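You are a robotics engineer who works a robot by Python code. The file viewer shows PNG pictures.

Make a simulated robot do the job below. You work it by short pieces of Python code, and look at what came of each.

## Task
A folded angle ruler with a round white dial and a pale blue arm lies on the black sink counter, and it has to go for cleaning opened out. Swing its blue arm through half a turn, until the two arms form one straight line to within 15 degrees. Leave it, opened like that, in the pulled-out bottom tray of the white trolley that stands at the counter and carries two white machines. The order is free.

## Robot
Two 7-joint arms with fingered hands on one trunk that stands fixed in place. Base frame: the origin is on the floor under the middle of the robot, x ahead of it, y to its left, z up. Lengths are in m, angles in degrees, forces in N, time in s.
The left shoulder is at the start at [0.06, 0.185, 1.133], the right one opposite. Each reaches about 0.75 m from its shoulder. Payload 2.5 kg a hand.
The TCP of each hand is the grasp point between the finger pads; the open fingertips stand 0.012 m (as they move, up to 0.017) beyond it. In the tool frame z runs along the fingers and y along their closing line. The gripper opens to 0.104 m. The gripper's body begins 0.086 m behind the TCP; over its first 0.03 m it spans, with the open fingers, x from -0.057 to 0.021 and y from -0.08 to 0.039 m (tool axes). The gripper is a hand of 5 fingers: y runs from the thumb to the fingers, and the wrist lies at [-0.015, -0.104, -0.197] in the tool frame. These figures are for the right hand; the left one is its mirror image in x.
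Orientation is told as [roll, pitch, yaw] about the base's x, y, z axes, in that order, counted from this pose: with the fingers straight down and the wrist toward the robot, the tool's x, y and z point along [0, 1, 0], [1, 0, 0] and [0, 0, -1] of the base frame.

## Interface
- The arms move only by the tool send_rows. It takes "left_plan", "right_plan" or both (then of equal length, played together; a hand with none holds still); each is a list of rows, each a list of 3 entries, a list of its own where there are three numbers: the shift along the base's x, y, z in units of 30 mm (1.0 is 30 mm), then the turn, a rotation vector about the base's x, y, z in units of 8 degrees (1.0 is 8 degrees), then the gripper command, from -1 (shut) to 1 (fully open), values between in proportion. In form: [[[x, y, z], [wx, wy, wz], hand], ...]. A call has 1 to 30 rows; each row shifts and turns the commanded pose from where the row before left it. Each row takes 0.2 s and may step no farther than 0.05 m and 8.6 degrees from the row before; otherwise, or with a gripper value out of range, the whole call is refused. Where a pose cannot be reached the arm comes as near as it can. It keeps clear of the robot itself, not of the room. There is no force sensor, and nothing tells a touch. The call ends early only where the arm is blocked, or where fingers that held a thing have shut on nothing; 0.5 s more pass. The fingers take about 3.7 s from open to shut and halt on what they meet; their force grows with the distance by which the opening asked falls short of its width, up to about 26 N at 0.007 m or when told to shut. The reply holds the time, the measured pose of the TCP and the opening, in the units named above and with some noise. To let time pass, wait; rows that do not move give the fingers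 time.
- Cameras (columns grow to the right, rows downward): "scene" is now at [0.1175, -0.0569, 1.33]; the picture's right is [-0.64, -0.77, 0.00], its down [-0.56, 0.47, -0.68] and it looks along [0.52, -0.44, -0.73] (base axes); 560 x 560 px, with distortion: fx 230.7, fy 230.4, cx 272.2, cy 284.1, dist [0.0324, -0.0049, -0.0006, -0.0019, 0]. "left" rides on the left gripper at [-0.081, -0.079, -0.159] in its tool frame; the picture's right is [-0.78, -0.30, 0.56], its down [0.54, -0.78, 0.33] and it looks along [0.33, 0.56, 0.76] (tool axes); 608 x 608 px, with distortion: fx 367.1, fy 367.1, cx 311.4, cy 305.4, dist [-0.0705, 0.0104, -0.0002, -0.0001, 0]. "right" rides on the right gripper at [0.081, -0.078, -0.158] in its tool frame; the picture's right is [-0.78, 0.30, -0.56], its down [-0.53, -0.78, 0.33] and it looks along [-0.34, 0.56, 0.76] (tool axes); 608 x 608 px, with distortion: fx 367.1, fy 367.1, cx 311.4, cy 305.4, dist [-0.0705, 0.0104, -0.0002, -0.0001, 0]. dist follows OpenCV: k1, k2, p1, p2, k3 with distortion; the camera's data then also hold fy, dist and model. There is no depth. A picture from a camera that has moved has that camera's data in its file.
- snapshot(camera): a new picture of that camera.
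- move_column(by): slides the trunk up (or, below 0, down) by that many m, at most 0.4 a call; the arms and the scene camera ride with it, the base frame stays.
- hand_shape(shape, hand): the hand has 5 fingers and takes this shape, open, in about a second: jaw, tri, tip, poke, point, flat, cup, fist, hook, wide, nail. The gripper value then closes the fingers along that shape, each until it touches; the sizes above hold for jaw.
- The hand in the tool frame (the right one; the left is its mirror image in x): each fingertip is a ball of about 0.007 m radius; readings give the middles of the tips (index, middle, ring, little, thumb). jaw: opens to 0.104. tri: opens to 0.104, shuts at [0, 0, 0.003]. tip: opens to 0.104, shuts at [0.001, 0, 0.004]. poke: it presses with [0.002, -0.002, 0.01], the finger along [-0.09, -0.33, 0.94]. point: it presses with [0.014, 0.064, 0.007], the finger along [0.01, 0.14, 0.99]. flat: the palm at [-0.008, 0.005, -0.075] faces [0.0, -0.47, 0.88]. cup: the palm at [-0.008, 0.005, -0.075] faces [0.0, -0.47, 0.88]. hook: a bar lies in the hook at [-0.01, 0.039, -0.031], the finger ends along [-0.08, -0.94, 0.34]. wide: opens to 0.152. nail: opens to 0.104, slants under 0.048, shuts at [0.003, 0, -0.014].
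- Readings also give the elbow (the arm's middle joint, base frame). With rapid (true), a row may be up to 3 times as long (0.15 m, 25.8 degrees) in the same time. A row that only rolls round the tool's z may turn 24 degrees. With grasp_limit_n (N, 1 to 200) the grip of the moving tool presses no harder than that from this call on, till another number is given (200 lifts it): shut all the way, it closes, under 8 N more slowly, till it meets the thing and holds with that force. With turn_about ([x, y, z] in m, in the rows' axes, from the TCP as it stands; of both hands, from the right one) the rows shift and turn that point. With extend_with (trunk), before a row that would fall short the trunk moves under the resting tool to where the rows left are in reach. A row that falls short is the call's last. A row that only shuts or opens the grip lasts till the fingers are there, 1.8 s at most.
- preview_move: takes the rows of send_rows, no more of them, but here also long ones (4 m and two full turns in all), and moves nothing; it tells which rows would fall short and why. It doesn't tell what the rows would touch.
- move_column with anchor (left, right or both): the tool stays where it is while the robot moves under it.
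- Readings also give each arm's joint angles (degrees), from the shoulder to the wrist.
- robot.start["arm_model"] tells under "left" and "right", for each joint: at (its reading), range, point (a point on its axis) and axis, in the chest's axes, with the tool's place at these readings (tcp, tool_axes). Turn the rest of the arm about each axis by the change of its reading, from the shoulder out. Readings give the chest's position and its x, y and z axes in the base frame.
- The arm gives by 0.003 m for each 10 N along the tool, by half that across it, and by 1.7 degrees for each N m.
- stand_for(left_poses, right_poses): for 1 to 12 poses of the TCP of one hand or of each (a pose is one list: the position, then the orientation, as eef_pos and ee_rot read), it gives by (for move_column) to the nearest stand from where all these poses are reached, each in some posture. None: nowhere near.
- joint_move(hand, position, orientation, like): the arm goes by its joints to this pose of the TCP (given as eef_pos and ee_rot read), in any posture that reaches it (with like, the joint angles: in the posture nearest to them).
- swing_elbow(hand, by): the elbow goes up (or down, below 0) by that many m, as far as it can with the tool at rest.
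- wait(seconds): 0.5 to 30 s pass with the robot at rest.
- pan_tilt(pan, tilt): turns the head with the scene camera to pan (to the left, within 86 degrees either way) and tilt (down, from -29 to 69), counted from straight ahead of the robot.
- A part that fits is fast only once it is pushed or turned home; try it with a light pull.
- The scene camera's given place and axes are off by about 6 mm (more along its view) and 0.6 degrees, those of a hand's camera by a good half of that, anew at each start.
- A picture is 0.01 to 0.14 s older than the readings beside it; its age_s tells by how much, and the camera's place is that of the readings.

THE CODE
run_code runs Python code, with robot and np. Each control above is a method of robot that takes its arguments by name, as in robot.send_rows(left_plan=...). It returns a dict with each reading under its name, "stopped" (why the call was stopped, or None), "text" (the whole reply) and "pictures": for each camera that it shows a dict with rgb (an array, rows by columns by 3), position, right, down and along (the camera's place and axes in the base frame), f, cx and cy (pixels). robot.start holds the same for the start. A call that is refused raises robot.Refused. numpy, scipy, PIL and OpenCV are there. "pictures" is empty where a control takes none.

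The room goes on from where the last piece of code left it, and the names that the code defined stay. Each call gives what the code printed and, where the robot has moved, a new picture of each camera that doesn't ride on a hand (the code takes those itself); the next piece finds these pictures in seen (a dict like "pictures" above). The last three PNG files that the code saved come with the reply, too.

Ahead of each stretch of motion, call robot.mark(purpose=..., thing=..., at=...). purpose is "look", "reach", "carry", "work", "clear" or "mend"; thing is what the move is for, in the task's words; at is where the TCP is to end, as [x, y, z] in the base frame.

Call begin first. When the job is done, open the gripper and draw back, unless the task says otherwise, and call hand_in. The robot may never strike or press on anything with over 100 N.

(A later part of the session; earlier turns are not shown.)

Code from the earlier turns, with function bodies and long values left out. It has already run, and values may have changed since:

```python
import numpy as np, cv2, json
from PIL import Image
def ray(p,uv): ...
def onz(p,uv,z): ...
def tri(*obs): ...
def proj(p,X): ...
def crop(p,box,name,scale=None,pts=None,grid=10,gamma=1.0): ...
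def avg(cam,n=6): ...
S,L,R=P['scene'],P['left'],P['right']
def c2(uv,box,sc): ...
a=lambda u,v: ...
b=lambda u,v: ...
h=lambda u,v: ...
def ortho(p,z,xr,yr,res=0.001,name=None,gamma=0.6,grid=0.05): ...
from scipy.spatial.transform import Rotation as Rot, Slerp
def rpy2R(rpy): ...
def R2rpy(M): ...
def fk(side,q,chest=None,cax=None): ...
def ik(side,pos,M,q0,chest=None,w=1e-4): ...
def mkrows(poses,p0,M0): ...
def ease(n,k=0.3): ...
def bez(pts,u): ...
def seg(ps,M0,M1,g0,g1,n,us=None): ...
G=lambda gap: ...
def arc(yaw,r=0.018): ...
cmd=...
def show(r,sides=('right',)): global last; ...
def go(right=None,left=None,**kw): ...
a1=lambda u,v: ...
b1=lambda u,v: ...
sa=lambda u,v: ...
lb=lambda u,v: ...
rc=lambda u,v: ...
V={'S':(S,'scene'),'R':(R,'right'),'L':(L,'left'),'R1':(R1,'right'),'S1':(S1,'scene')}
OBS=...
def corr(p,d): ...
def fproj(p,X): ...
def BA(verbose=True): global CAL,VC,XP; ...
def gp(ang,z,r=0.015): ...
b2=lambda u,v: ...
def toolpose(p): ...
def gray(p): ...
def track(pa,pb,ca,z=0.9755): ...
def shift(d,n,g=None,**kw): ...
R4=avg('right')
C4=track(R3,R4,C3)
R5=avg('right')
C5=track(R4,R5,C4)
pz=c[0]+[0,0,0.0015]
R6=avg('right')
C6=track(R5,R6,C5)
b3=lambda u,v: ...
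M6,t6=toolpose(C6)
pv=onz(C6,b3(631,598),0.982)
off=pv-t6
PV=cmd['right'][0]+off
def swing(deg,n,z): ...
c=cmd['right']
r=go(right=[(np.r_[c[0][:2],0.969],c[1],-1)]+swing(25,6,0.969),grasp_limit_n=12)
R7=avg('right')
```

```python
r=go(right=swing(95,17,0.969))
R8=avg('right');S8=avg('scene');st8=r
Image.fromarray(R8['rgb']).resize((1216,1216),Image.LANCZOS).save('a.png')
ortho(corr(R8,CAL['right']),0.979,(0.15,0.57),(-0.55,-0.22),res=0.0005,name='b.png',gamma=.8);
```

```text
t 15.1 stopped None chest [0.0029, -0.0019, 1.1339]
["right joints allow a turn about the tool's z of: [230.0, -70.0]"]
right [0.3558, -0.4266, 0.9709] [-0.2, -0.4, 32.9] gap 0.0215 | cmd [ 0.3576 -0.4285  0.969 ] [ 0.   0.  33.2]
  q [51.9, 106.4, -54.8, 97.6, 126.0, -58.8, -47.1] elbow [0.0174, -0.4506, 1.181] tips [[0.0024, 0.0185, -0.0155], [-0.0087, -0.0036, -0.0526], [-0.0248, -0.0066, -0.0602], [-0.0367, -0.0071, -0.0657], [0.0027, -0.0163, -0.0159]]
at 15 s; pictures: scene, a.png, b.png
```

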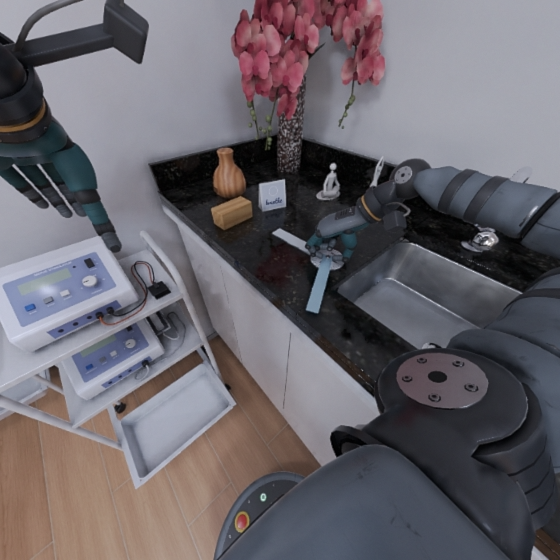

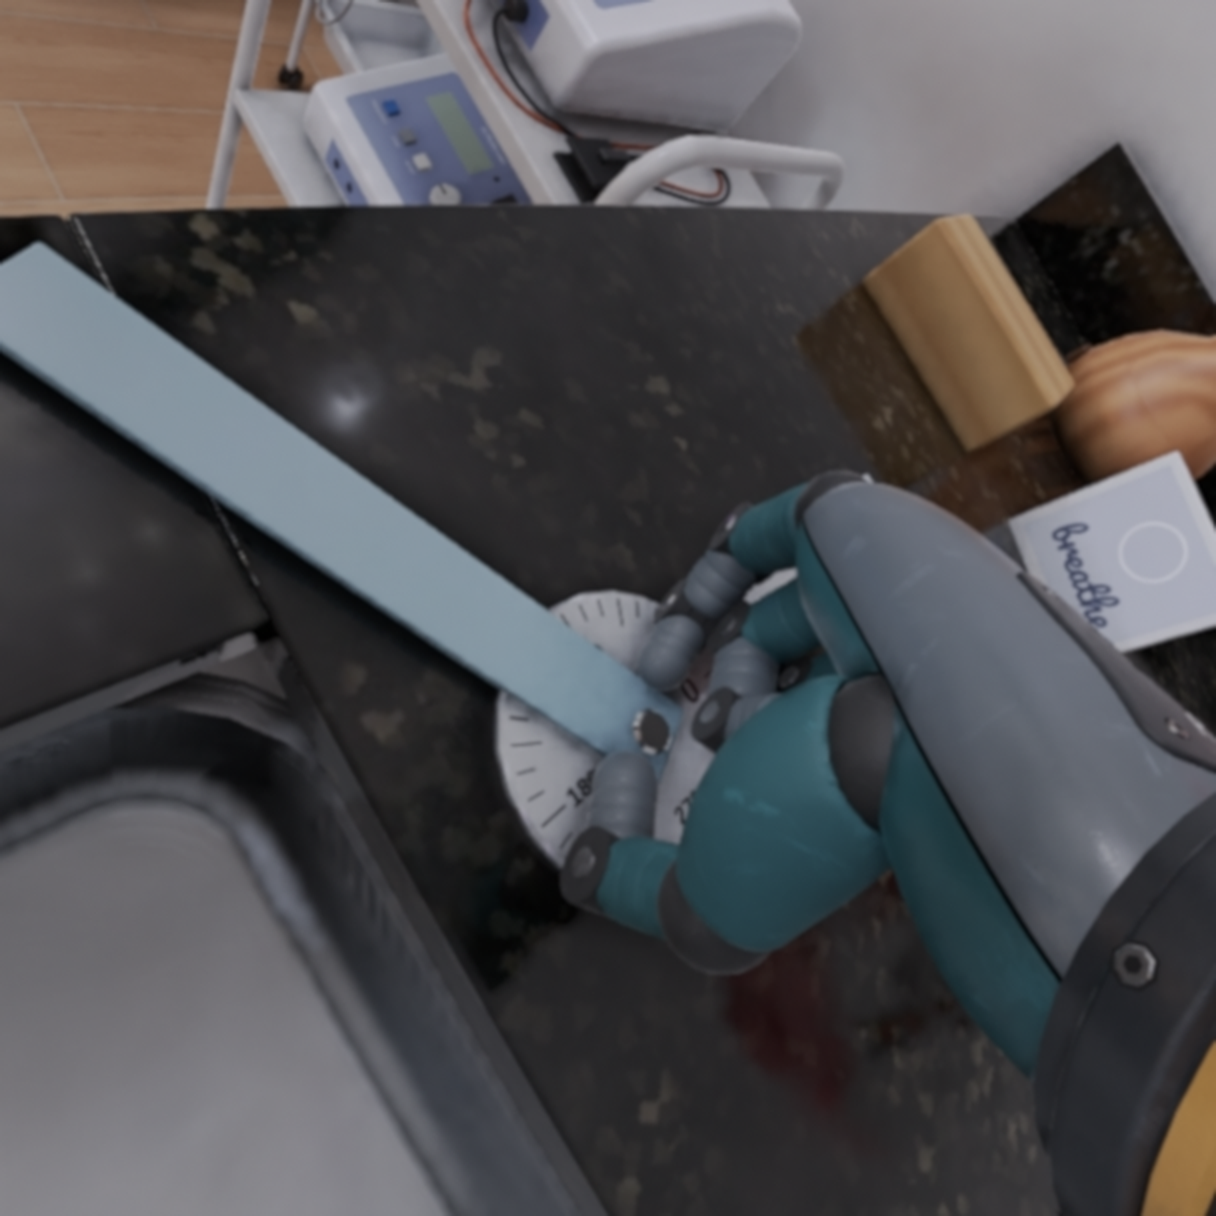

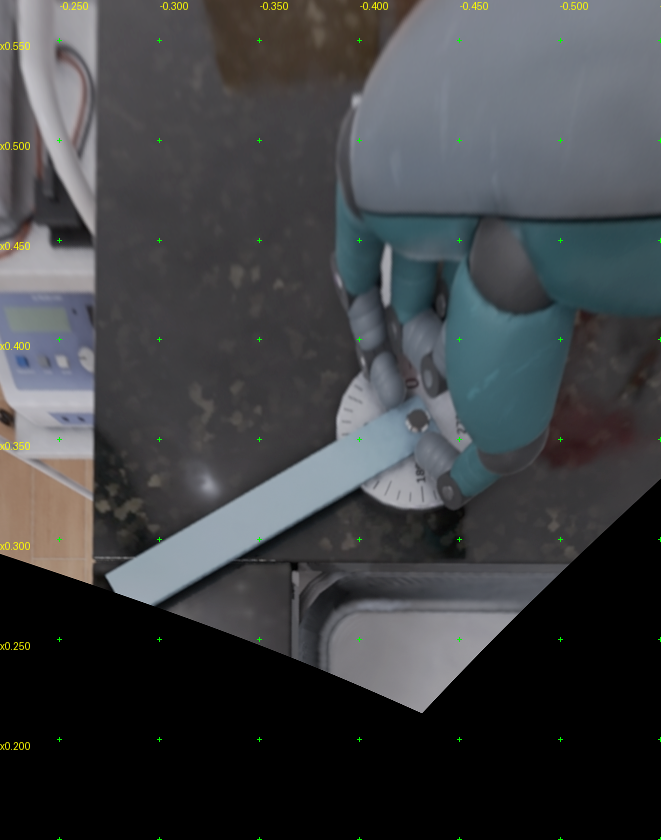

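```python
def arms(p,c,z,r0=0.06,r1=0.16,guess=(3,120),name=None):
    res=0.0005;xr=(c[0]-.2,c[0]+.2);yr=(c[1]-.2,c[1]+.2)
    im=ortho(p,z,xr,yr,res=res,name=name,gamma=.8).astype(float)
    X,Y=np.meshgrid(xr[1]-res*np.arange(im.shape[0]),yr[1]-res*np.arange(im.shape[1]),indexing='ij');out=[]
    for k,g in enumerate(guess):
        d=np.array([np.cos(np.radians(g)),np.sin(np.radians(g))]);u=(X-c[0])*d[0]+(Y-c[1])*d[1];v=-(X-c[0])*d[1]+(Y-c[1])*d[0]
        m=(u>r0)&(u<r1)&(abs(v)<0.035)
        f=im[...,1] if k==0 else im[...,2]-im[...,0]
        th=(np.percentile(f[m],90)+np.percentile(f[m],25))/2;m&=f>th
        a_,b_=np.polyfit(u[m],v[m],1);out.append(g+np.degrees(np.arctan(a_)))
    print('white',round(out[0],1),'blue',round(out[1],1),'opening',round(out[1]-out[0],1));return out
arms(corr(S8,CAL['scene']),(0.36,-0.427),0.979,r0=.075,name='a.png')
print(robot.preview_move(right_plan=mkrows(swing(65,13,0.969),cmd['right'][0],cmd['right'][1]))['text'])
```

```text
white 5.2 blue 120.5 opening 115.4
every row is in reach
right fingertips at the last pose, as now bent (base frame): [[0.351, -0.415, 0.984], [0.366, -0.435, 1.021], [0.382, -0.435, 1.029], [0.393, -0.434, 1.035], [0.356, -0.45, 0.985]]
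at 15 s; pictures: scene, a.png
```

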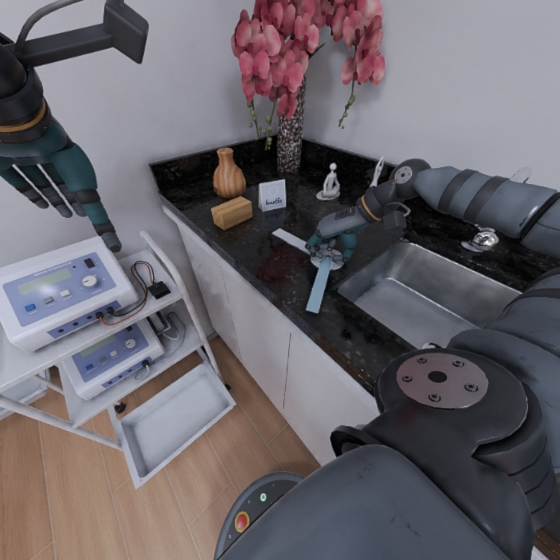

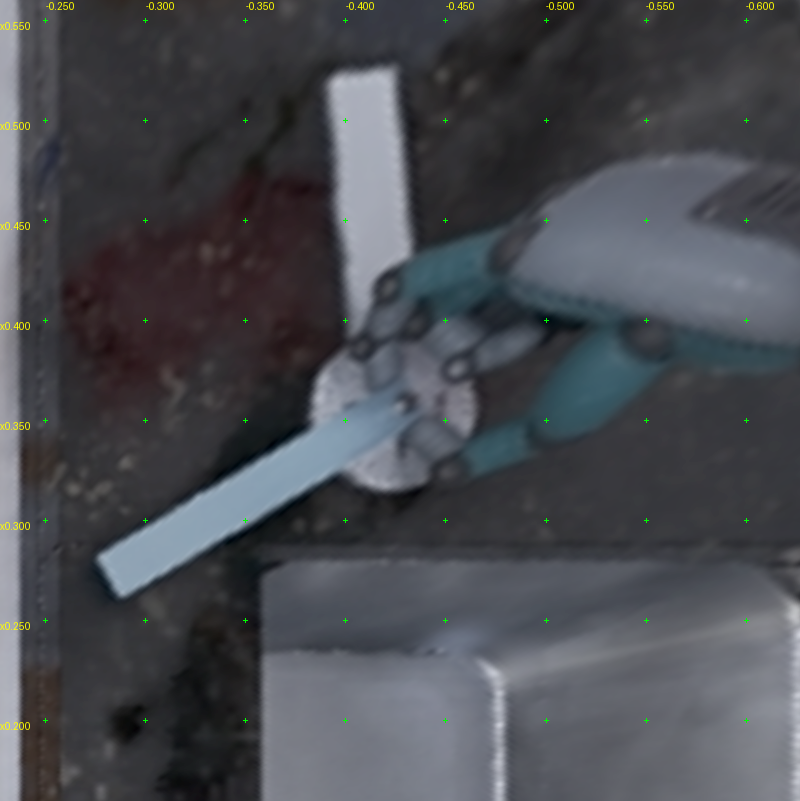

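```python
r=go(right=swing(64.5,13,0.969))
R9=avg('right');S9=avg('scene');st9=r
Image.fromarray(R9['rgb']).resize((1216,1216),Image.LANCZOS).save('b.png')
arms(corr(S9,CAL['scene']),(0.36,-0.427),0.979,r0=.075,guess=(5,185),name='a.png');
```

```text
t 17.9 stopped None chest [0.0034, -0.0018, 1.1325]
["right joints allow a turn about the tool's z of: [170.0, 0.0]"]
right [0.3557, -0.431, 0.9716] [-0.4, -0.2, 97.8] gap 0.0215 | cmd [ 0.3583 -0.4337  0.969 ] [ 0.   0.  97.7]
  q [68.9, 73.8, -49.9, 60.5, 112.6, -115.8, -101.8] elbow [0.1483, -0.4428, 1.1139] tips [[0.0024, 0.0185, -0.0155], [-0.0087, -0.0036, -0.0526], [-0.0248, -0.0066, -0.0602], [-0.0367, -0.0071, -0.0657], [0.0027, -0.0163, -0.0159]]
white 8.3 blue 184.9 opening 176.6
at 18 s; pictures: scene, b.png, a.png
```

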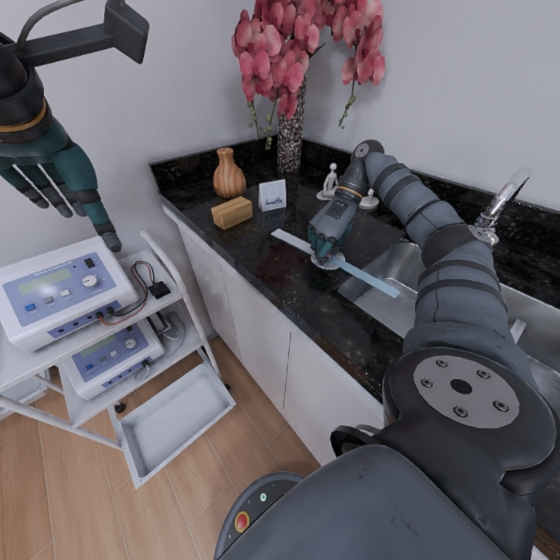

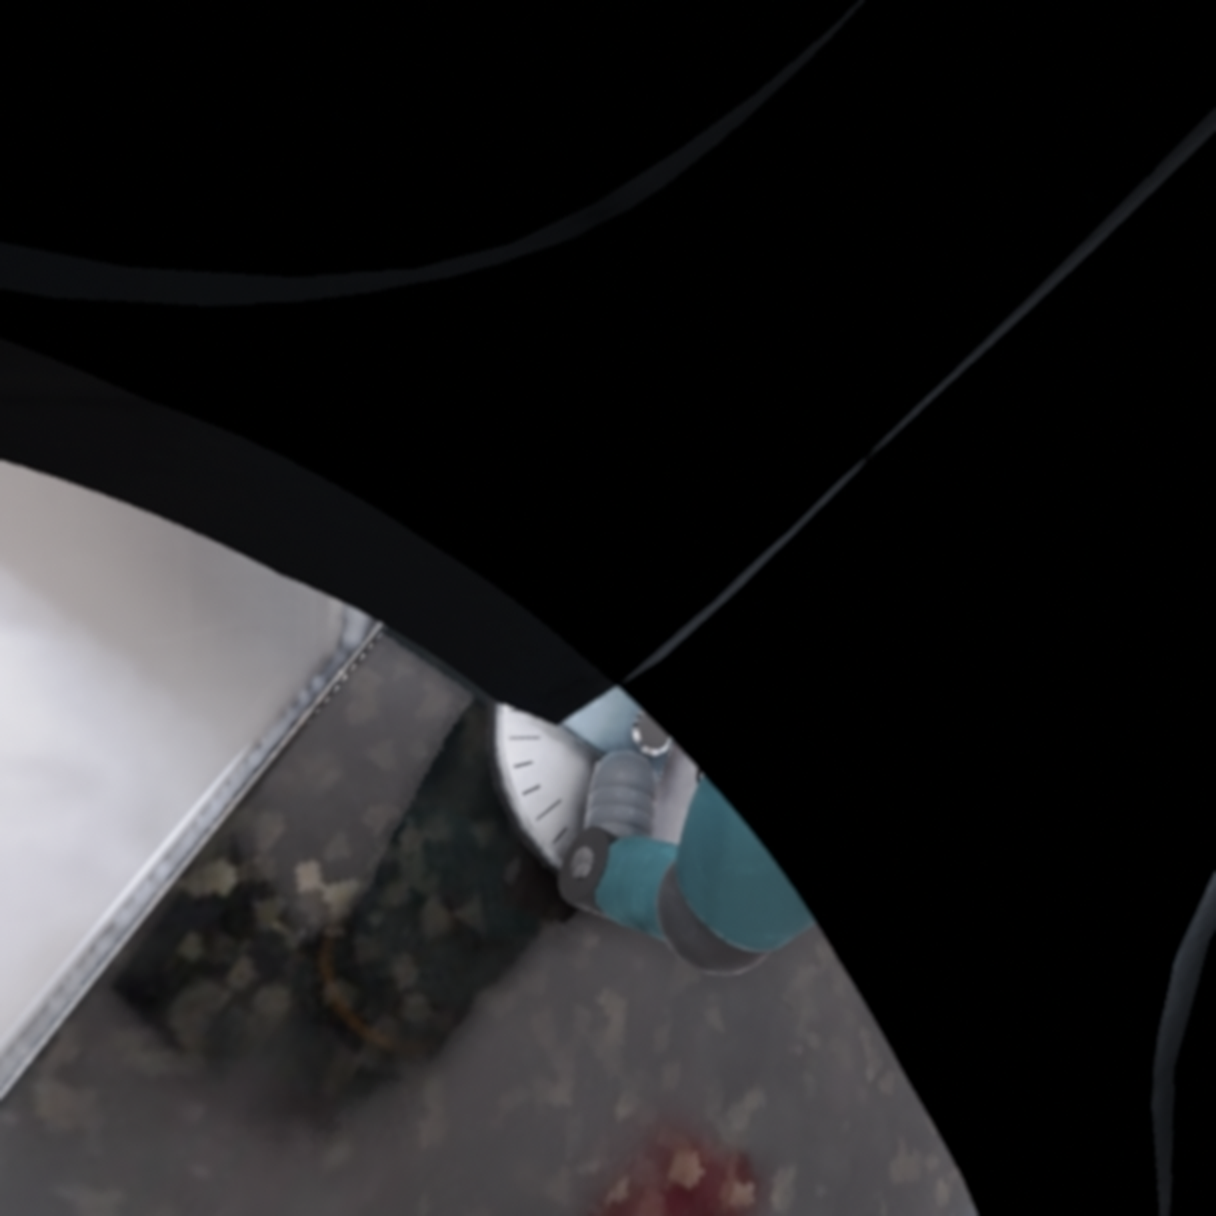

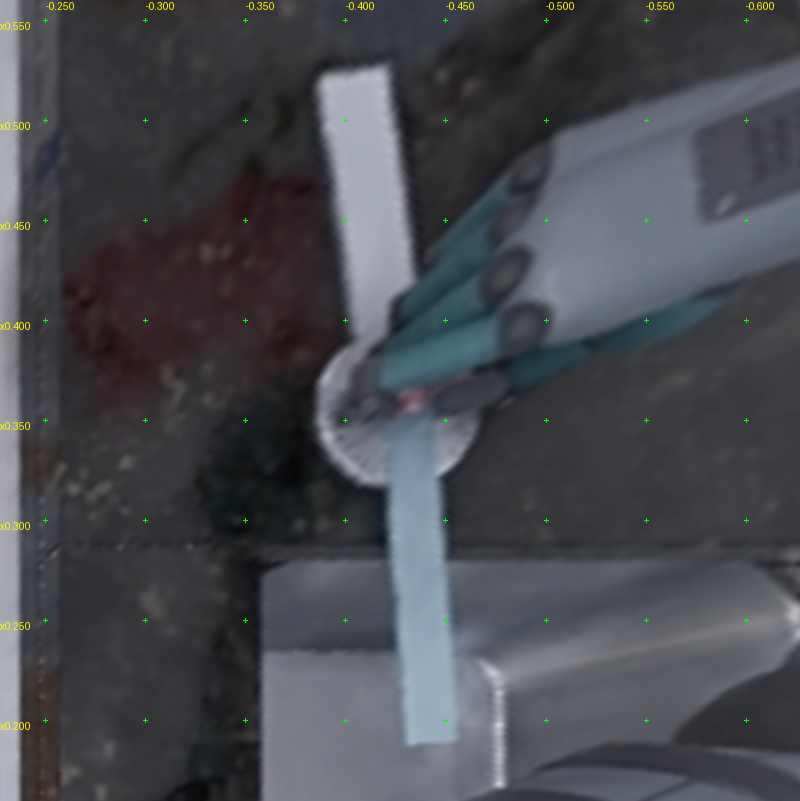

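```python
V['R8']=(R8,'right')
OBS['corner']['R8']=h(1119,143);OBS['blockBL']['R8']=h(863,283);OBS['blockBR']['R8']=h(972,452);OBS['cardBL']['R8']=h(1006,521);OBS['cardBR']['R8']=h(1122,655)
del OBS['cardBR']['R8']
crop(S,(0,220,250,470),'a.png',scale=5,grid=20);crop(L,(250,130,560,450),'b.png',scale=4,grid=20);crop(R8,(80,0,440,120),'c.png',scale=4,grid=20)
```

```text
at 18 s; pictures: a.png, b.png, c.png
```

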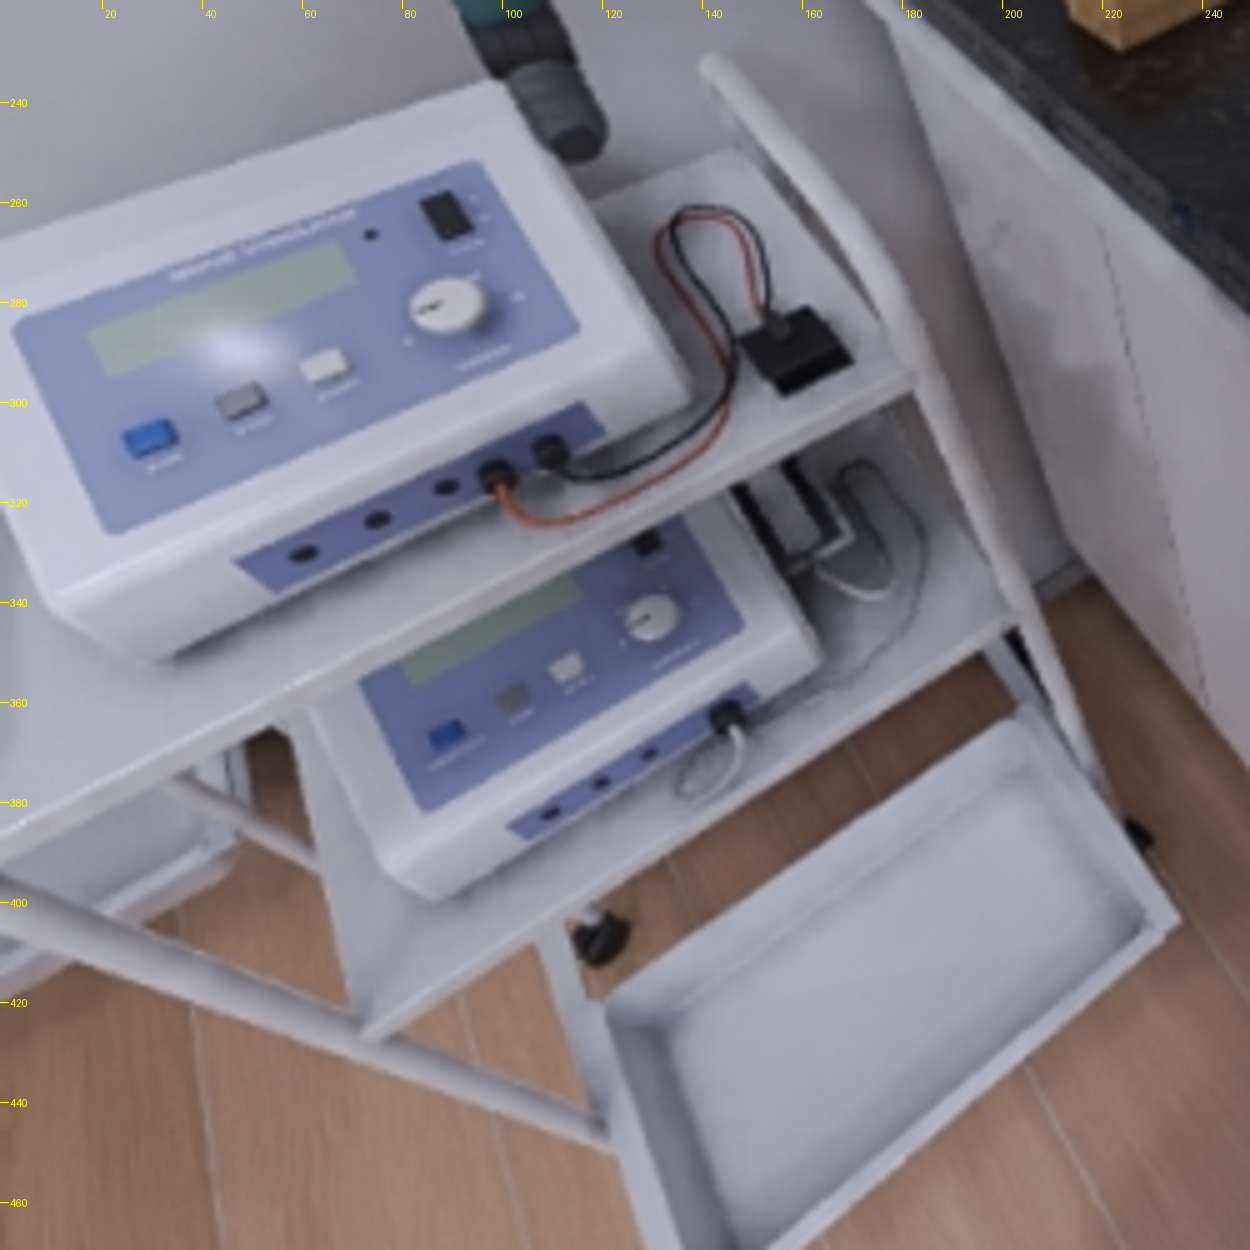

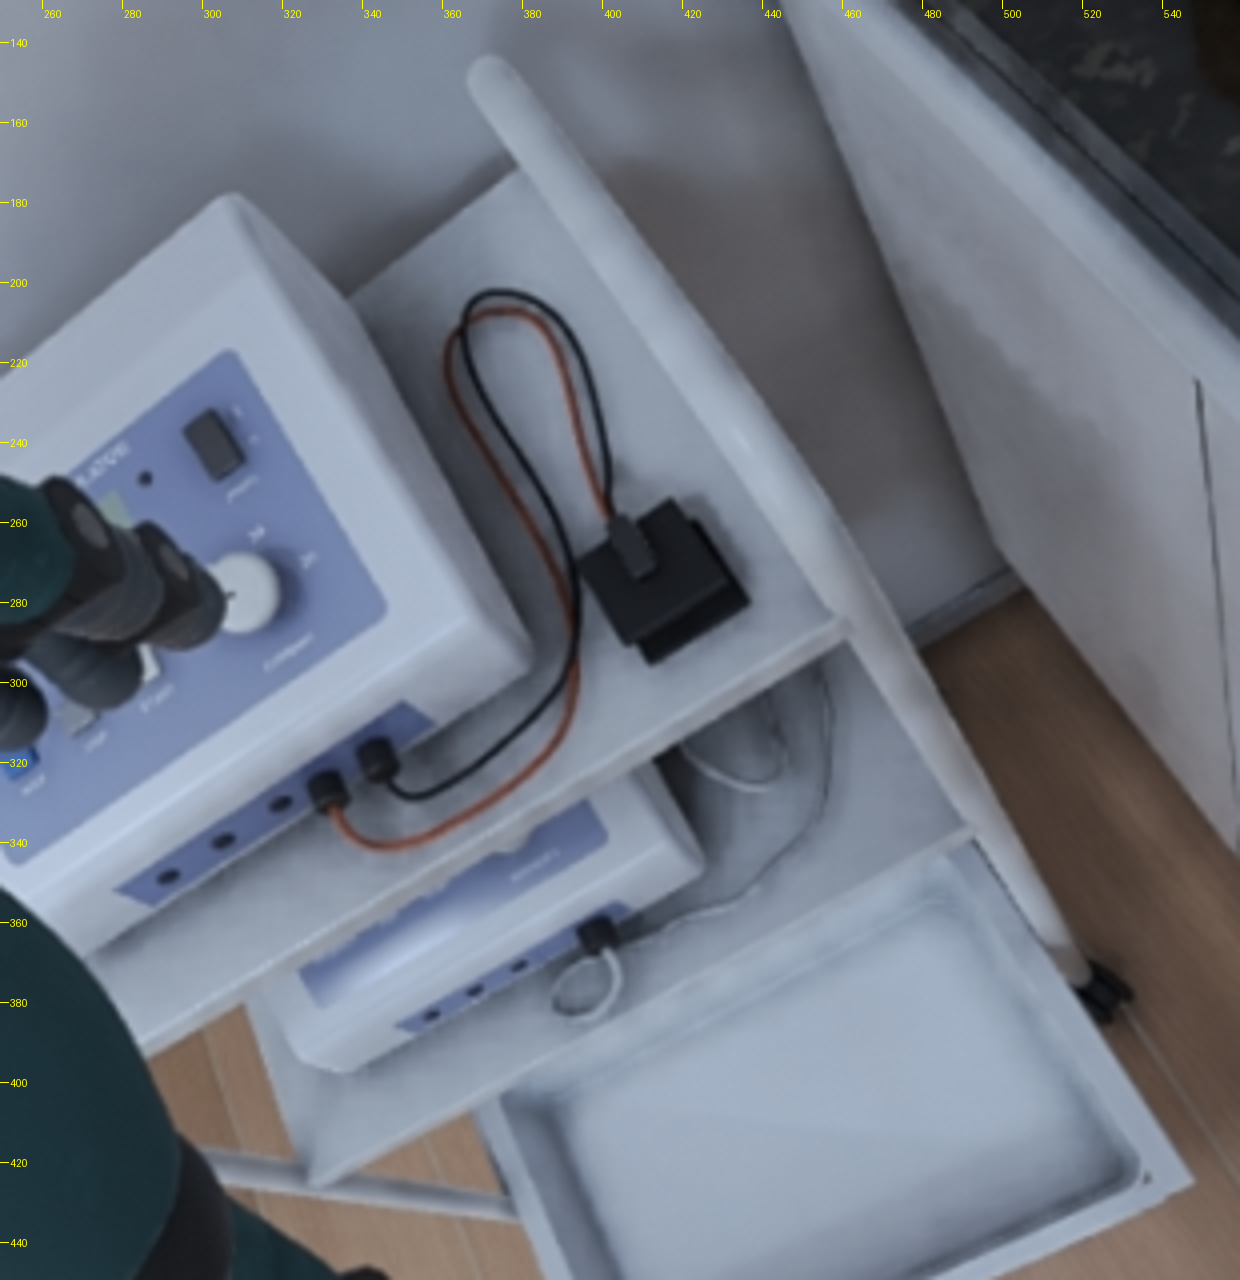

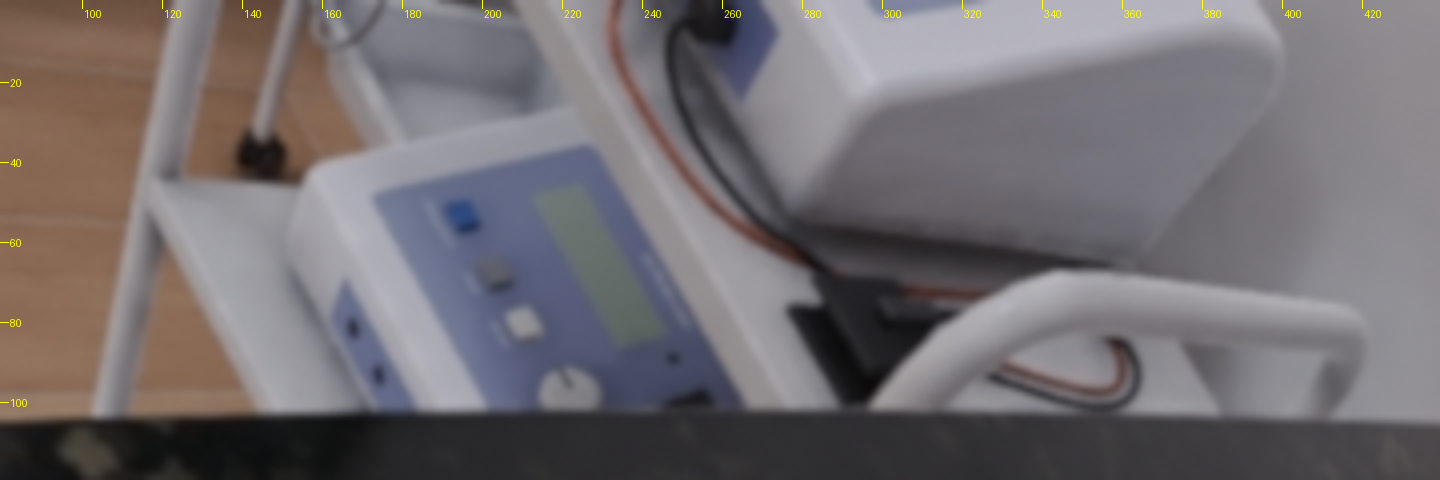

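```python
s5=lambda u,v:c2((u,v),(0,220),5);l4=lambda u,v:c2((u,v),(250,130),4);r8=lambda u,v:c2((u,v),(80,0),4)
OBS.update({
'midFL':{'S':s5(360,1036),'L':l4(309,1186),'R8':r8(143,177)},
'midFR':{'S':s5(1016,615),'L':l4(972,825)},
'topFR':{'S':s5(913,373),'L':l4(843,619)},
'bluebtn':{'S':s5(447,735),'R8':r8(462,215),'R':h(68,174)},
'whitebtn':{'S':s5(566,667),'R8':r8(523,322),'R':h(129,217)},
'hole1':{'S':s5(550,813),'L':l4(432,1015),'R8':r8(353,328)},
'hole2':{'S':s5(602,783),'L':l4(475,990),'R8':r8(378,375)},
'blackplug':{'S':s5(550,452),'L':l4(377,759),'R':h(185,114)},
'th1':{'S':s5(303,553),'L':l4(168,877),'R':h(74,16)},
'th2':{'S':s5(377,519),'L':l4(223,841),'R':h(106,43)},
'led':{'S':s5(371,234),'L':l4(145,478)},
'wheel':{'L':lb(882,290),'R':rc(562,826)},
'floorT':{'S':sa(108,978),'L':lb(135,720)},
})
BA()
zt=XP['trayhole'][2]
for n,uv in [('backL',sa(187,535)),('backR',sa(682,200)),('inFL',sa(305,890)),('inFR',sa(835,448))]: print(n,onz(VC['S'],uv,zt))
for z in [zt-.05,zt-.07,zt-.09]:
    print(round(z,3),'floor BL',onz(VC['S'],sa(272,577),z),onz(VC['L'],lb(205,440),z),'BR',onz(VC['S'],sa(692,268),z),onz(VC['L'],lb(682,178),z),onz(VC['R'],rc(575,622),z))
```

```text
cost 86.89722466063088 {'scene': array([-0.0007, -0.0005, -0.006 ,  0.0086, -0.0039,  0.008 ]), 'right': array([-0.0015, -0.0004, -0.0041, -0.0083,  0.0019, -0.0013]), 'left': array([ 0.0003, -0.0007,  0.0049, -0.0066, -0.0019,  0.0007])}
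rivet [ 0.3628 -0.4266  0.983 ] [0.0007 0.0006 0.0024] [0.4, 0.3, 0.3, 0.3]
90 [ 0.361  -0.4033  0.9788] [0.0007 0.0007 0.0025] [0.1, 0.1, 0.1]
180 [ 0.3397 -0.4276  0.9786] [0.0006 0.0006 0.0024] [0.4, 0.3, 0.2, 0.2]
270 [ 0.3637 -0.4492  0.9783] [0.0007 0.0006 0.0024] [0.3, 0.1, 0.1, 0.1]
bc1 [ 0.354  -0.4153  0.9814] [0.0007 0.0007 0.0025] [0.4, 0.5, 0.2]
bc2 [ 0.3557 -0.4395  0.9807] [0.0007 0.0006 0.0024] [0.2, 0.3, 0.1, 0.1]
wt [ 0.5343 -0.4009  0.9758] [0.0018 0.0011 0.0031] [0.1, 0.3, 0.1]
bt1 [ 0.5326 -0.4044  0.9831] [0.0018 0.0011 0.0031] [0.3, 0.2, 0.1]
bt2 [ 0.5342 -0.428   0.9828] [0.0016 0.0011 0.003 ] [0.2, 0.1, 1.0, 0.4]
cardTR [ 0.621  -0.5286  1.0565] [0.003  0.0024 0.003 ] [0.7, 0.2, 0.3]
cardBL [ 0.6384 -0.4526  0.9733] [0.002  0.0011 0.0027] [0.6, 0.7, 0.2, 0.7]
cardBR [ 0.6139 -0.5297  0.973 ] [0.0049 0.0046 0.0055] [0.1, 0.0]
blockBR [ 0.6308 -0.4107  0.977 ] [0.0019 0.001  0.0028] [0.9, 0.2, 0.6, 1.3]
blockBL [ 0.6264 -0.3078  0.9749] [0.0018 0.0011 0.0027] [0.8, 0.2, 0.2, 0.3]
trayFR [ 0.476  -0.1388  0.2159] [0.0028 0.0019 0.0101] [0.1, 0.2, 0.1]
trayhole [ 0.488  -0.1143  0.227 ] [0.0028 0.002  0.0099] [0.2, 0.1, 0.0]
trayFL [0.4731 0.2831 0.2352] [0.0033 0.0052 0.0117] [0.3, 0.3]
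trayhole2 [0.4879 0.2635 0.2292] [0.0034 0.005  0.0118] [0.0, 0.0]
plug [0.6856 0.0543 0.5536] [0.0035 0.0027 0.0063] [0.4, 0.2, 0.2]
corner [ 0.9765 -0.2663  1.0605] [0.0044 0.0019 0.0031] [0.4, 0.7, 0.6]
head [ 0.5674 -0.6768  1.0695] [0.005  0.0088 0.0043] [0.1, 0.0]
knob [0.7344 0.0285 0.9158] [0.0034 0.0023 0.0037] [0.4, 0.8, 0.4]
t60 [ 0.3779 -0.3961  0.9786] [0.0007 0.0006 0.0025] [0.1, 0.1]
t30 [ 0.3908 -0.408   0.9781] [0.0007 0.0007 0.0026] [0.2, 0.1]
t330 [ 0.3931 -0.4414  0.9789] [0.0007 0.0008 0.0026] [0.1, 0.1]
t300 [ 0.381  -0.4548  0.9778] [0.0007 0.0009 0.0026] [0.3, 0.2]
t240 [ 0.3477 -0.4563  0.9784] [0.0007 0.0008 0.0026] [0.1, 0.1]
t210 [ 0.3346 -0.4449  0.9784] [0.0007 0.0008 0.0025] [0.0, 0.0]
st2 [ 0.4514 -0.7315  0.9833] [0.0012 0.0043 0.0032] [0.8, 0.3, 1.1]
midFL [0.6439 0.2895 0.5287] [0.0034 0.0041 0.0063] [0.4, 0.4, 0.8]
midFR [ 0.6509 -0.1416  0.5142] [0.0036 0.0018 0.0083] [0.0, 0.0]
topFR [ 0.6497 -0.143   0.8045] [0.0029 0.0015 0.0049] [0.2, 0.1]
bluebtn [0.7449 0.1807 0.6154] [0.0037 0.0034 0.0055] [0.2, 0.2, 0.1]
whitebtn [0.7443 0.1115 0.6162] [0.0036 0.003  0.0054] [0.1, 0.1, 0.1]
hole1 [0.6906 0.1614 0.5594] [0.0033 0.0032 0.0058] [0.0, 0.3, 0.2]
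hole2 [0.6902 0.1311 0.5594] [0.0032 0.003  0.0057] [0.3, 0.2, 0.1]
blackplug [0.6854 0.0318 0.8408] [0.0029 0.0022 0.004 ] [0.3, 0.3, 0.4]
th1 [0.6925 0.136  0.8439] [0.0036 0.0029 0.0042] [0.3, 1.0, 1.4]
th2 [0.6907 0.1058 0.8448] [0.0031 0.0026 0.004 ] [0.1, 0.3, 0.2]
led [0.8074 0.0466 0.9213] [0.0045 0.0026 0.0044] [0.3, 0.2]
wheel [ 0.6321 -0.1575  0.0487] [0.0048 0.0023 0.0151] [0.2, 0.2]
floorT [0.6022 0.433  0.0174] [0.0054 0.0083 0.0199] [2.0, 2.8]
backL [0.7426 0.2599 0.227 ]
backR [ 0.7353 -0.1192  0.227 ]
inFL [0.4938 0.2619 0.227 ]
inFR [ 0.4916 -0.1123  0.227 ]
0.177 floor BL [0.7024 0.2365 0.177 ] [0.7101 0.2376 0.177 ] BR [ 0.7045 -0.0996  0.177 ] [ 0.7154 -0.0977  0.177 ] [ 0.704  -0.1022  0.177 ]
0.157 floor BL [0.7125 0.2415 0.157 ] [0.7156 0.2442 0.157 ] BR [ 0.7147 -0.1004  0.157 ] [ 0.7209 -0.097   0.157 ] [ 0.7133 -0.0993  0.157 ]
0.137 floor BL [0.7227 0.2465 0.137 ] [0.721  0.2507 0.137 ] BR [ 0.7249 -0.1012  0.137 ] [ 0.7265 -0.0963  0.137 ] [ 0.7225 -0.0965  0.137 ]
at 18 s; pictures: none, as the robot has not moved
```

```python
L9=avg('left')
ortho(corr(L9,CAL['left']),0.0,(-0.1,1.1),(-0.35,1.5),res=0.0015,name='a.png',grid=0.1,gamma=.8)
crop(L9,(60,420,340,608),'b.png',scale=4,grid=20,gamma=.7)
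for z in [0,.2,.4,.6,.8,1.0,1.2]: print(z,onz(VC['L'],h(495,1195),z),onz(VC['L'],h(595,1150),z),onz(VC['L'],h(365,1020),z))
print(robot.stand_for(right_poses=[[0.605,0.074,0.14,0,0,22]])['text'])
print(robot.stand_for(right_poses=[[0.615,0.074,0.13,0,0,22]])['text'])
print(robot.stand_for(right_poses=[[0.59,0.074,0.13,0,0,20]])['text'])
```

```text
0 [0.3322 1.174  0.    ] [0.3534 0.9    0.    ] [0.7679 1.5002 0.    ]
0.2 [0.3423 0.9754 0.2   ] [0.3603 0.7429 0.2   ] [0.712  1.2522 0.2   ]
0.4 [0.3524 0.7767 0.4   ] [0.3671 0.5857 0.4   ] [0.6561 1.0042 0.4   ]
0.6 [0.3624 0.5781 0.6   ] [0.374  0.4286 0.6   ] [0.6002 0.7561 0.6   ]
0.8 [0.3725 0.3794 0.8   ] [0.3808 0.2714 0.8   ] [0.5443 0.5081 0.8   ]
1.0 [0.3825 0.1808 1.    ] [0.3877 0.1143 1.    ] [0.4884 0.26   1.    ]
1.2 [ 0.3926 -0.0178  1.2   ] [ 0.3945 -0.0429  1.2   ] [0.4324 0.012  1.2   ]
by: None
by: None
by: None
at 18 s; pictures: scene, a.png, b.png
```

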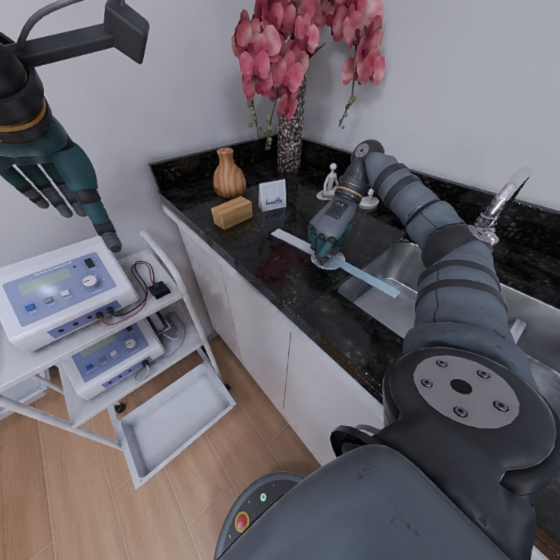

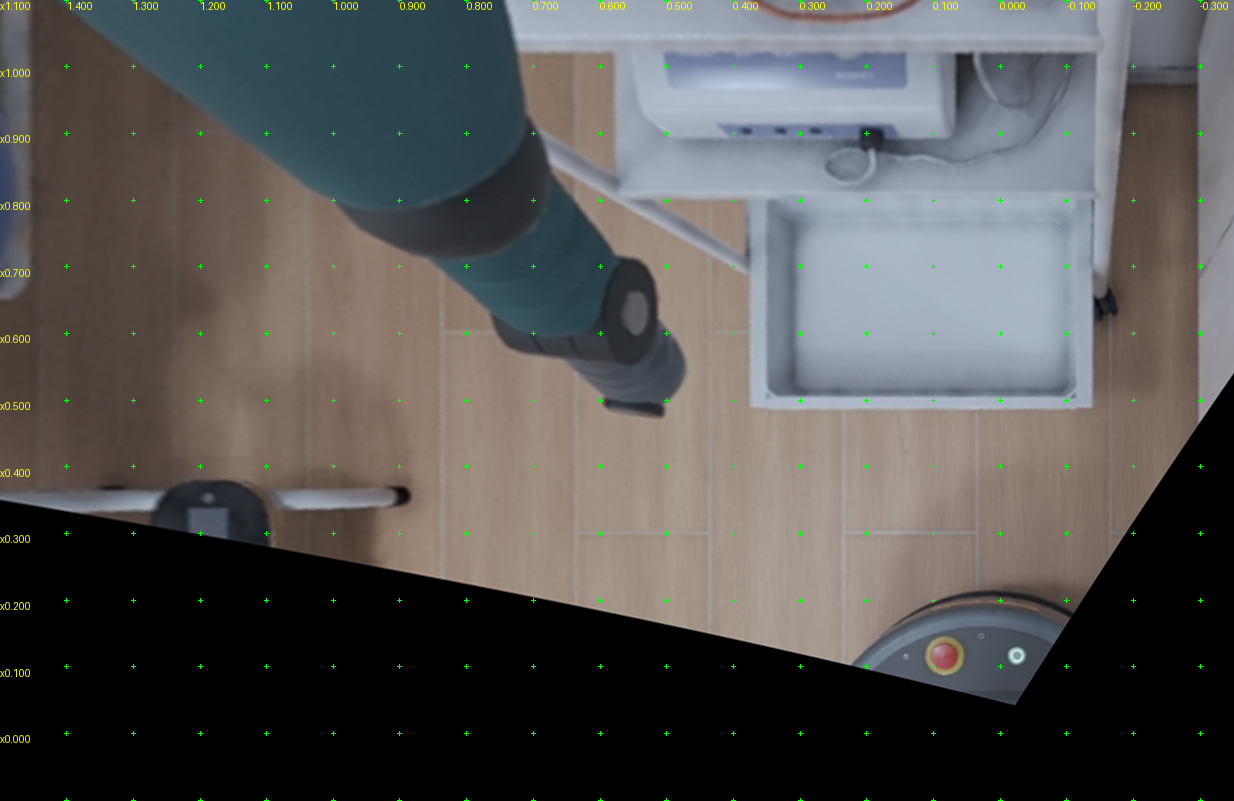

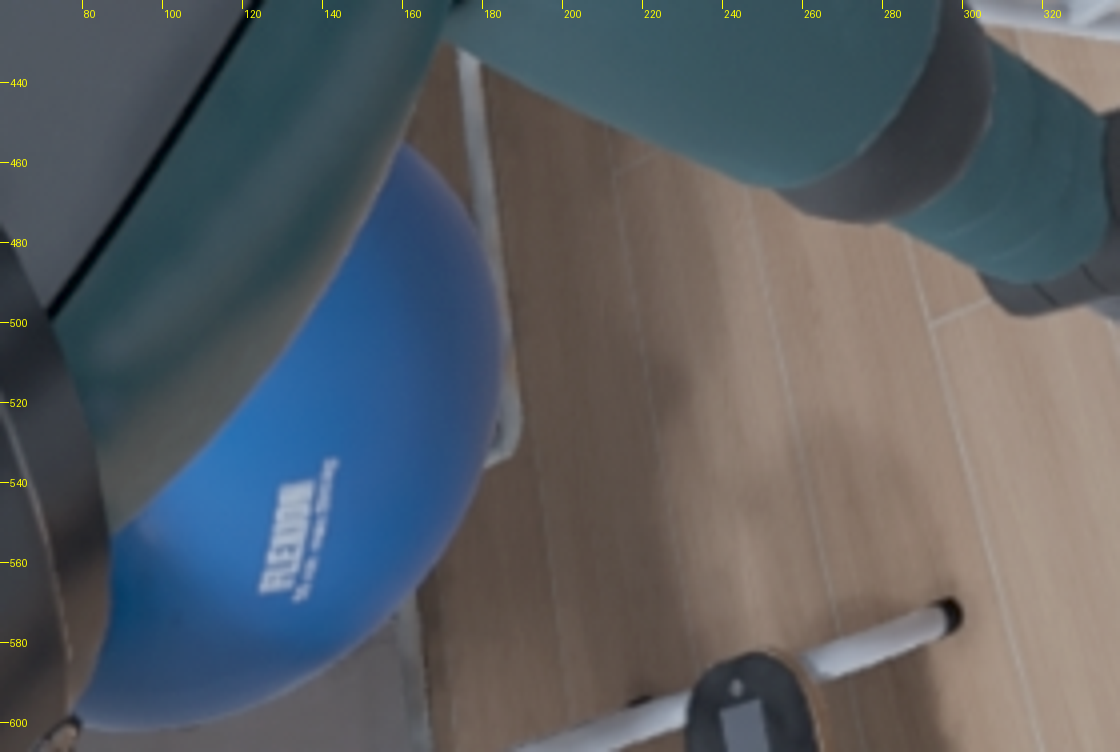

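```python
for z in [0.83,0.7,0.6,0.5,0.4,0.3,0.2,0.14]:
    print(z,robot.stand_for(right_poses=[[0.605,0.074,z,0,0,22]])['text'],robot.stand_for(right_poses=[[0.56,0.074,z,0,0,0]])['text'],robot.stand_for(left_poses=[[0.58,0.074,z,0,0,0]])['text'])
ch=np.array([0.003,-0.002,1.1341-0.688])
for pos,y in [([0.605,0.074,0.14],22),([0.615,0.074,0.14],22),([0.615,0.074,0.14],-22),([0.59,0.074,0.13],20)]:
    q,e=ik('right',pos,rpy2R([0,0,y]),np.array([90,0,-90,40,90,-60,0.]),ch);print(q.round(0),round(e,4),fk('right',q,ch)[2][3])
print(last['trunk travel left (down, up)'])
```

```text
0.83 by: -0.1 by: -0.1 by: -0.1
0.7 by: None by: -0.2 by: -0.2
0.6 by: None by: -0.3 by: -0.3
0.5 by: None by: -0.4 by: -0.4
0.4 by: None by: -0.5 by: -0.5
0.3 by: None by: -0.6 by: -0.6
0.2 by: None by: -0.6 by: -0.6
0.14 by: None by: None by: -0.6
[ 80.  -6. -99.  38.  71. -44.  32.] 0.0 [ 0.322  -0.138   0.3951]
[ 79. -10. -99.  29.  76. -42.  25.] 0.0 [ 0.3177 -0.1197  0.3933]
[ 76. -23. -90.  17.  45. -63.  74.] 0.0167 [ 0.2939 -0.0608  0.3884]
[ 79.  -3. -99.  46.  62. -46.  43.] 0.0 [ 0.323  -0.1526  0.3896]
[-0.688, 0.162]
at 18 s; pictures: scene
```

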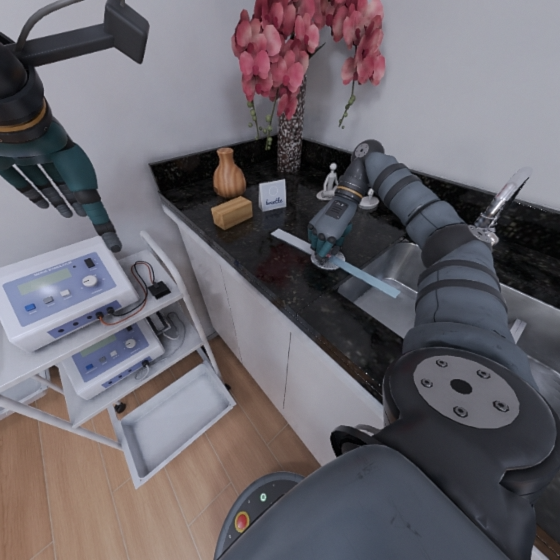

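```python
for x,y,yaw in [(0.605,.074,22),(0.59,.074,22),(0.57,.074,22),(0.55,.074,22),(0.58,.074,0)]:
    print(x,y,yaw,[robot.stand_for(right_poses=[[x,y,z,0,0,yaw]])['text'][4:] for z in [1.0,0.93,0.9,0.83,0.8,0.73,0.63,0.33,0.3,0.23,0.2]])
c=cmd['right'];cl=cmd['left']
pL=c[0]+[0,0,0.04]
rp=[(pL,c[1],-1)]+seg([pL,[0.40,-0.38,1.04],[0.46,-0.15,1.04],[0.52,0.09,1.0]],c[1],rpy2R([0,0,22]),-1,-1,20)
lp=[(cl[0],cl[1],1)]+seg([cl[0],[0.40,0.40,1.14]],cl[1],cl[1],1,1,20)
rp+=seg([rp[-1][0],[0.61,0.074,0.95],[0.61,0.074,0.82]],rp[-1][1],rp[-1][1],-1,-1,8);lp+=[lp[-1]]*8
print(robot.preview_move(right_plan=mkrows(rp,c[0],c[1]),left_plan=mkrows(lp,cl[0],cl[1]))['text'])
```

```text
0.605 0.074 22 ['None', '0.0', 'None', '-0.1', 'None', '-0.2', '-0.3', '-0.6', 'None', 'None', 'None']
0.59 0.074 22 ['0.1', '0.0', '0.0', '-0.1', '-0.1', '-0.2', '-0.3', '-0.6', '-0.6', '-0.6', 'None']
0.57 0.074 22 ['0.1', '0.0', '0.0', '-0.1', '-0.1', '-0.2', '-0.3', '-0.6', '-0.6', '-0.6', '-0.6']
0.55 0.074 22 ['0.0', '0.0', '0.0', '-0.1', '-0.1', '-0.2', '-0.3', '-0.6', '-0.6', '-0.6', '-0.6']
0.58 0.074 0 ['0.0', '0.0', '0.0', '-0.1', '-0.1', '-0.2', '-0.3', '-0.6', '-0.6', '-0.6', 'None']
every row is in reach
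left fingertips at the last pose, as now bent (base frame): [[0.457, 0.395, 1.138], [0.458, 0.412, 1.137], [0.459, 0.429, 1.141], [0.456, 0.444, 1.16], [0.34, 0.401, 1.139]]
right fingertips at the last pose, as now bent (base frame): [[0.623, 0.085, 0.835], [0.607, 0.066, 0.872], [0.612, 0.05, 0.88], [0.615, 0.04, 0.886], [0.591, 0.072, 0.836]]
at 18 s; pictures: scene
```

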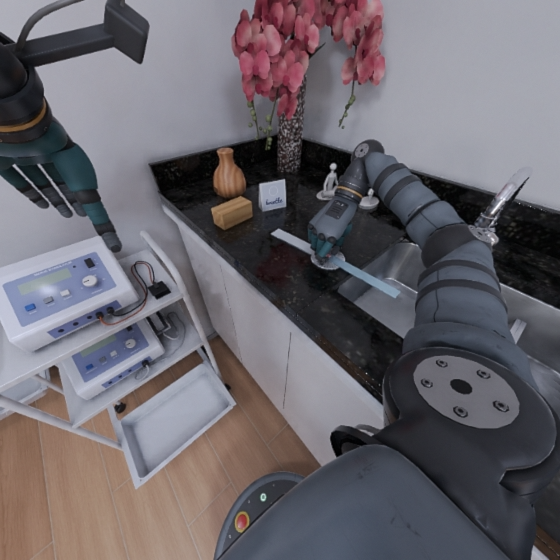

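```python
robot.mark(purpose='carry',thing='opened angle ruler',at=[0.61,0.074,0.145])
c=cmd['right']
r=go(right=[(c[0]+[0,0,dz],c[1],-1) for dz in (0.003,0.008,0.015,0.022,0.026)])
S10=avg('scene');R10=avg('right');st10=r
crop(S10,(255,190,425,320),'a.png',scale=7,grid=20,gamma=.8)
crop(R10,(220,270,420,470),'b.png',scale=5,gamma=.8)
```

```text
t 19.9 stopped None chest [0.0047, -0.0027, 1.1331]
["right joints allow a turn about the tool's z of: [180.0, 0.0]"]
right [0.3579, -0.4318, 0.9964] [-0.3, -0.3, 97.7] gap 0.0201 | cmd [ 0.3583 -0.4337  0.995 ] [ 0.   0.  97.7]
  q [91.2, 75.1, -75.9, 59.3, 119.7, -114.7, -101.9] elbow [0.1474, -0.439, 1.1414] tips [[0.0031, 0.0165, -0.0141], [-0.0099, -0.0016, -0.0568], [-0.025, -0.0049, -0.0643], [-0.0365, -0.0057, -0.0687], [0.0024, -0.0173, -0.0146]]
at 20 s; pictures: scene, a.png, b.png
```

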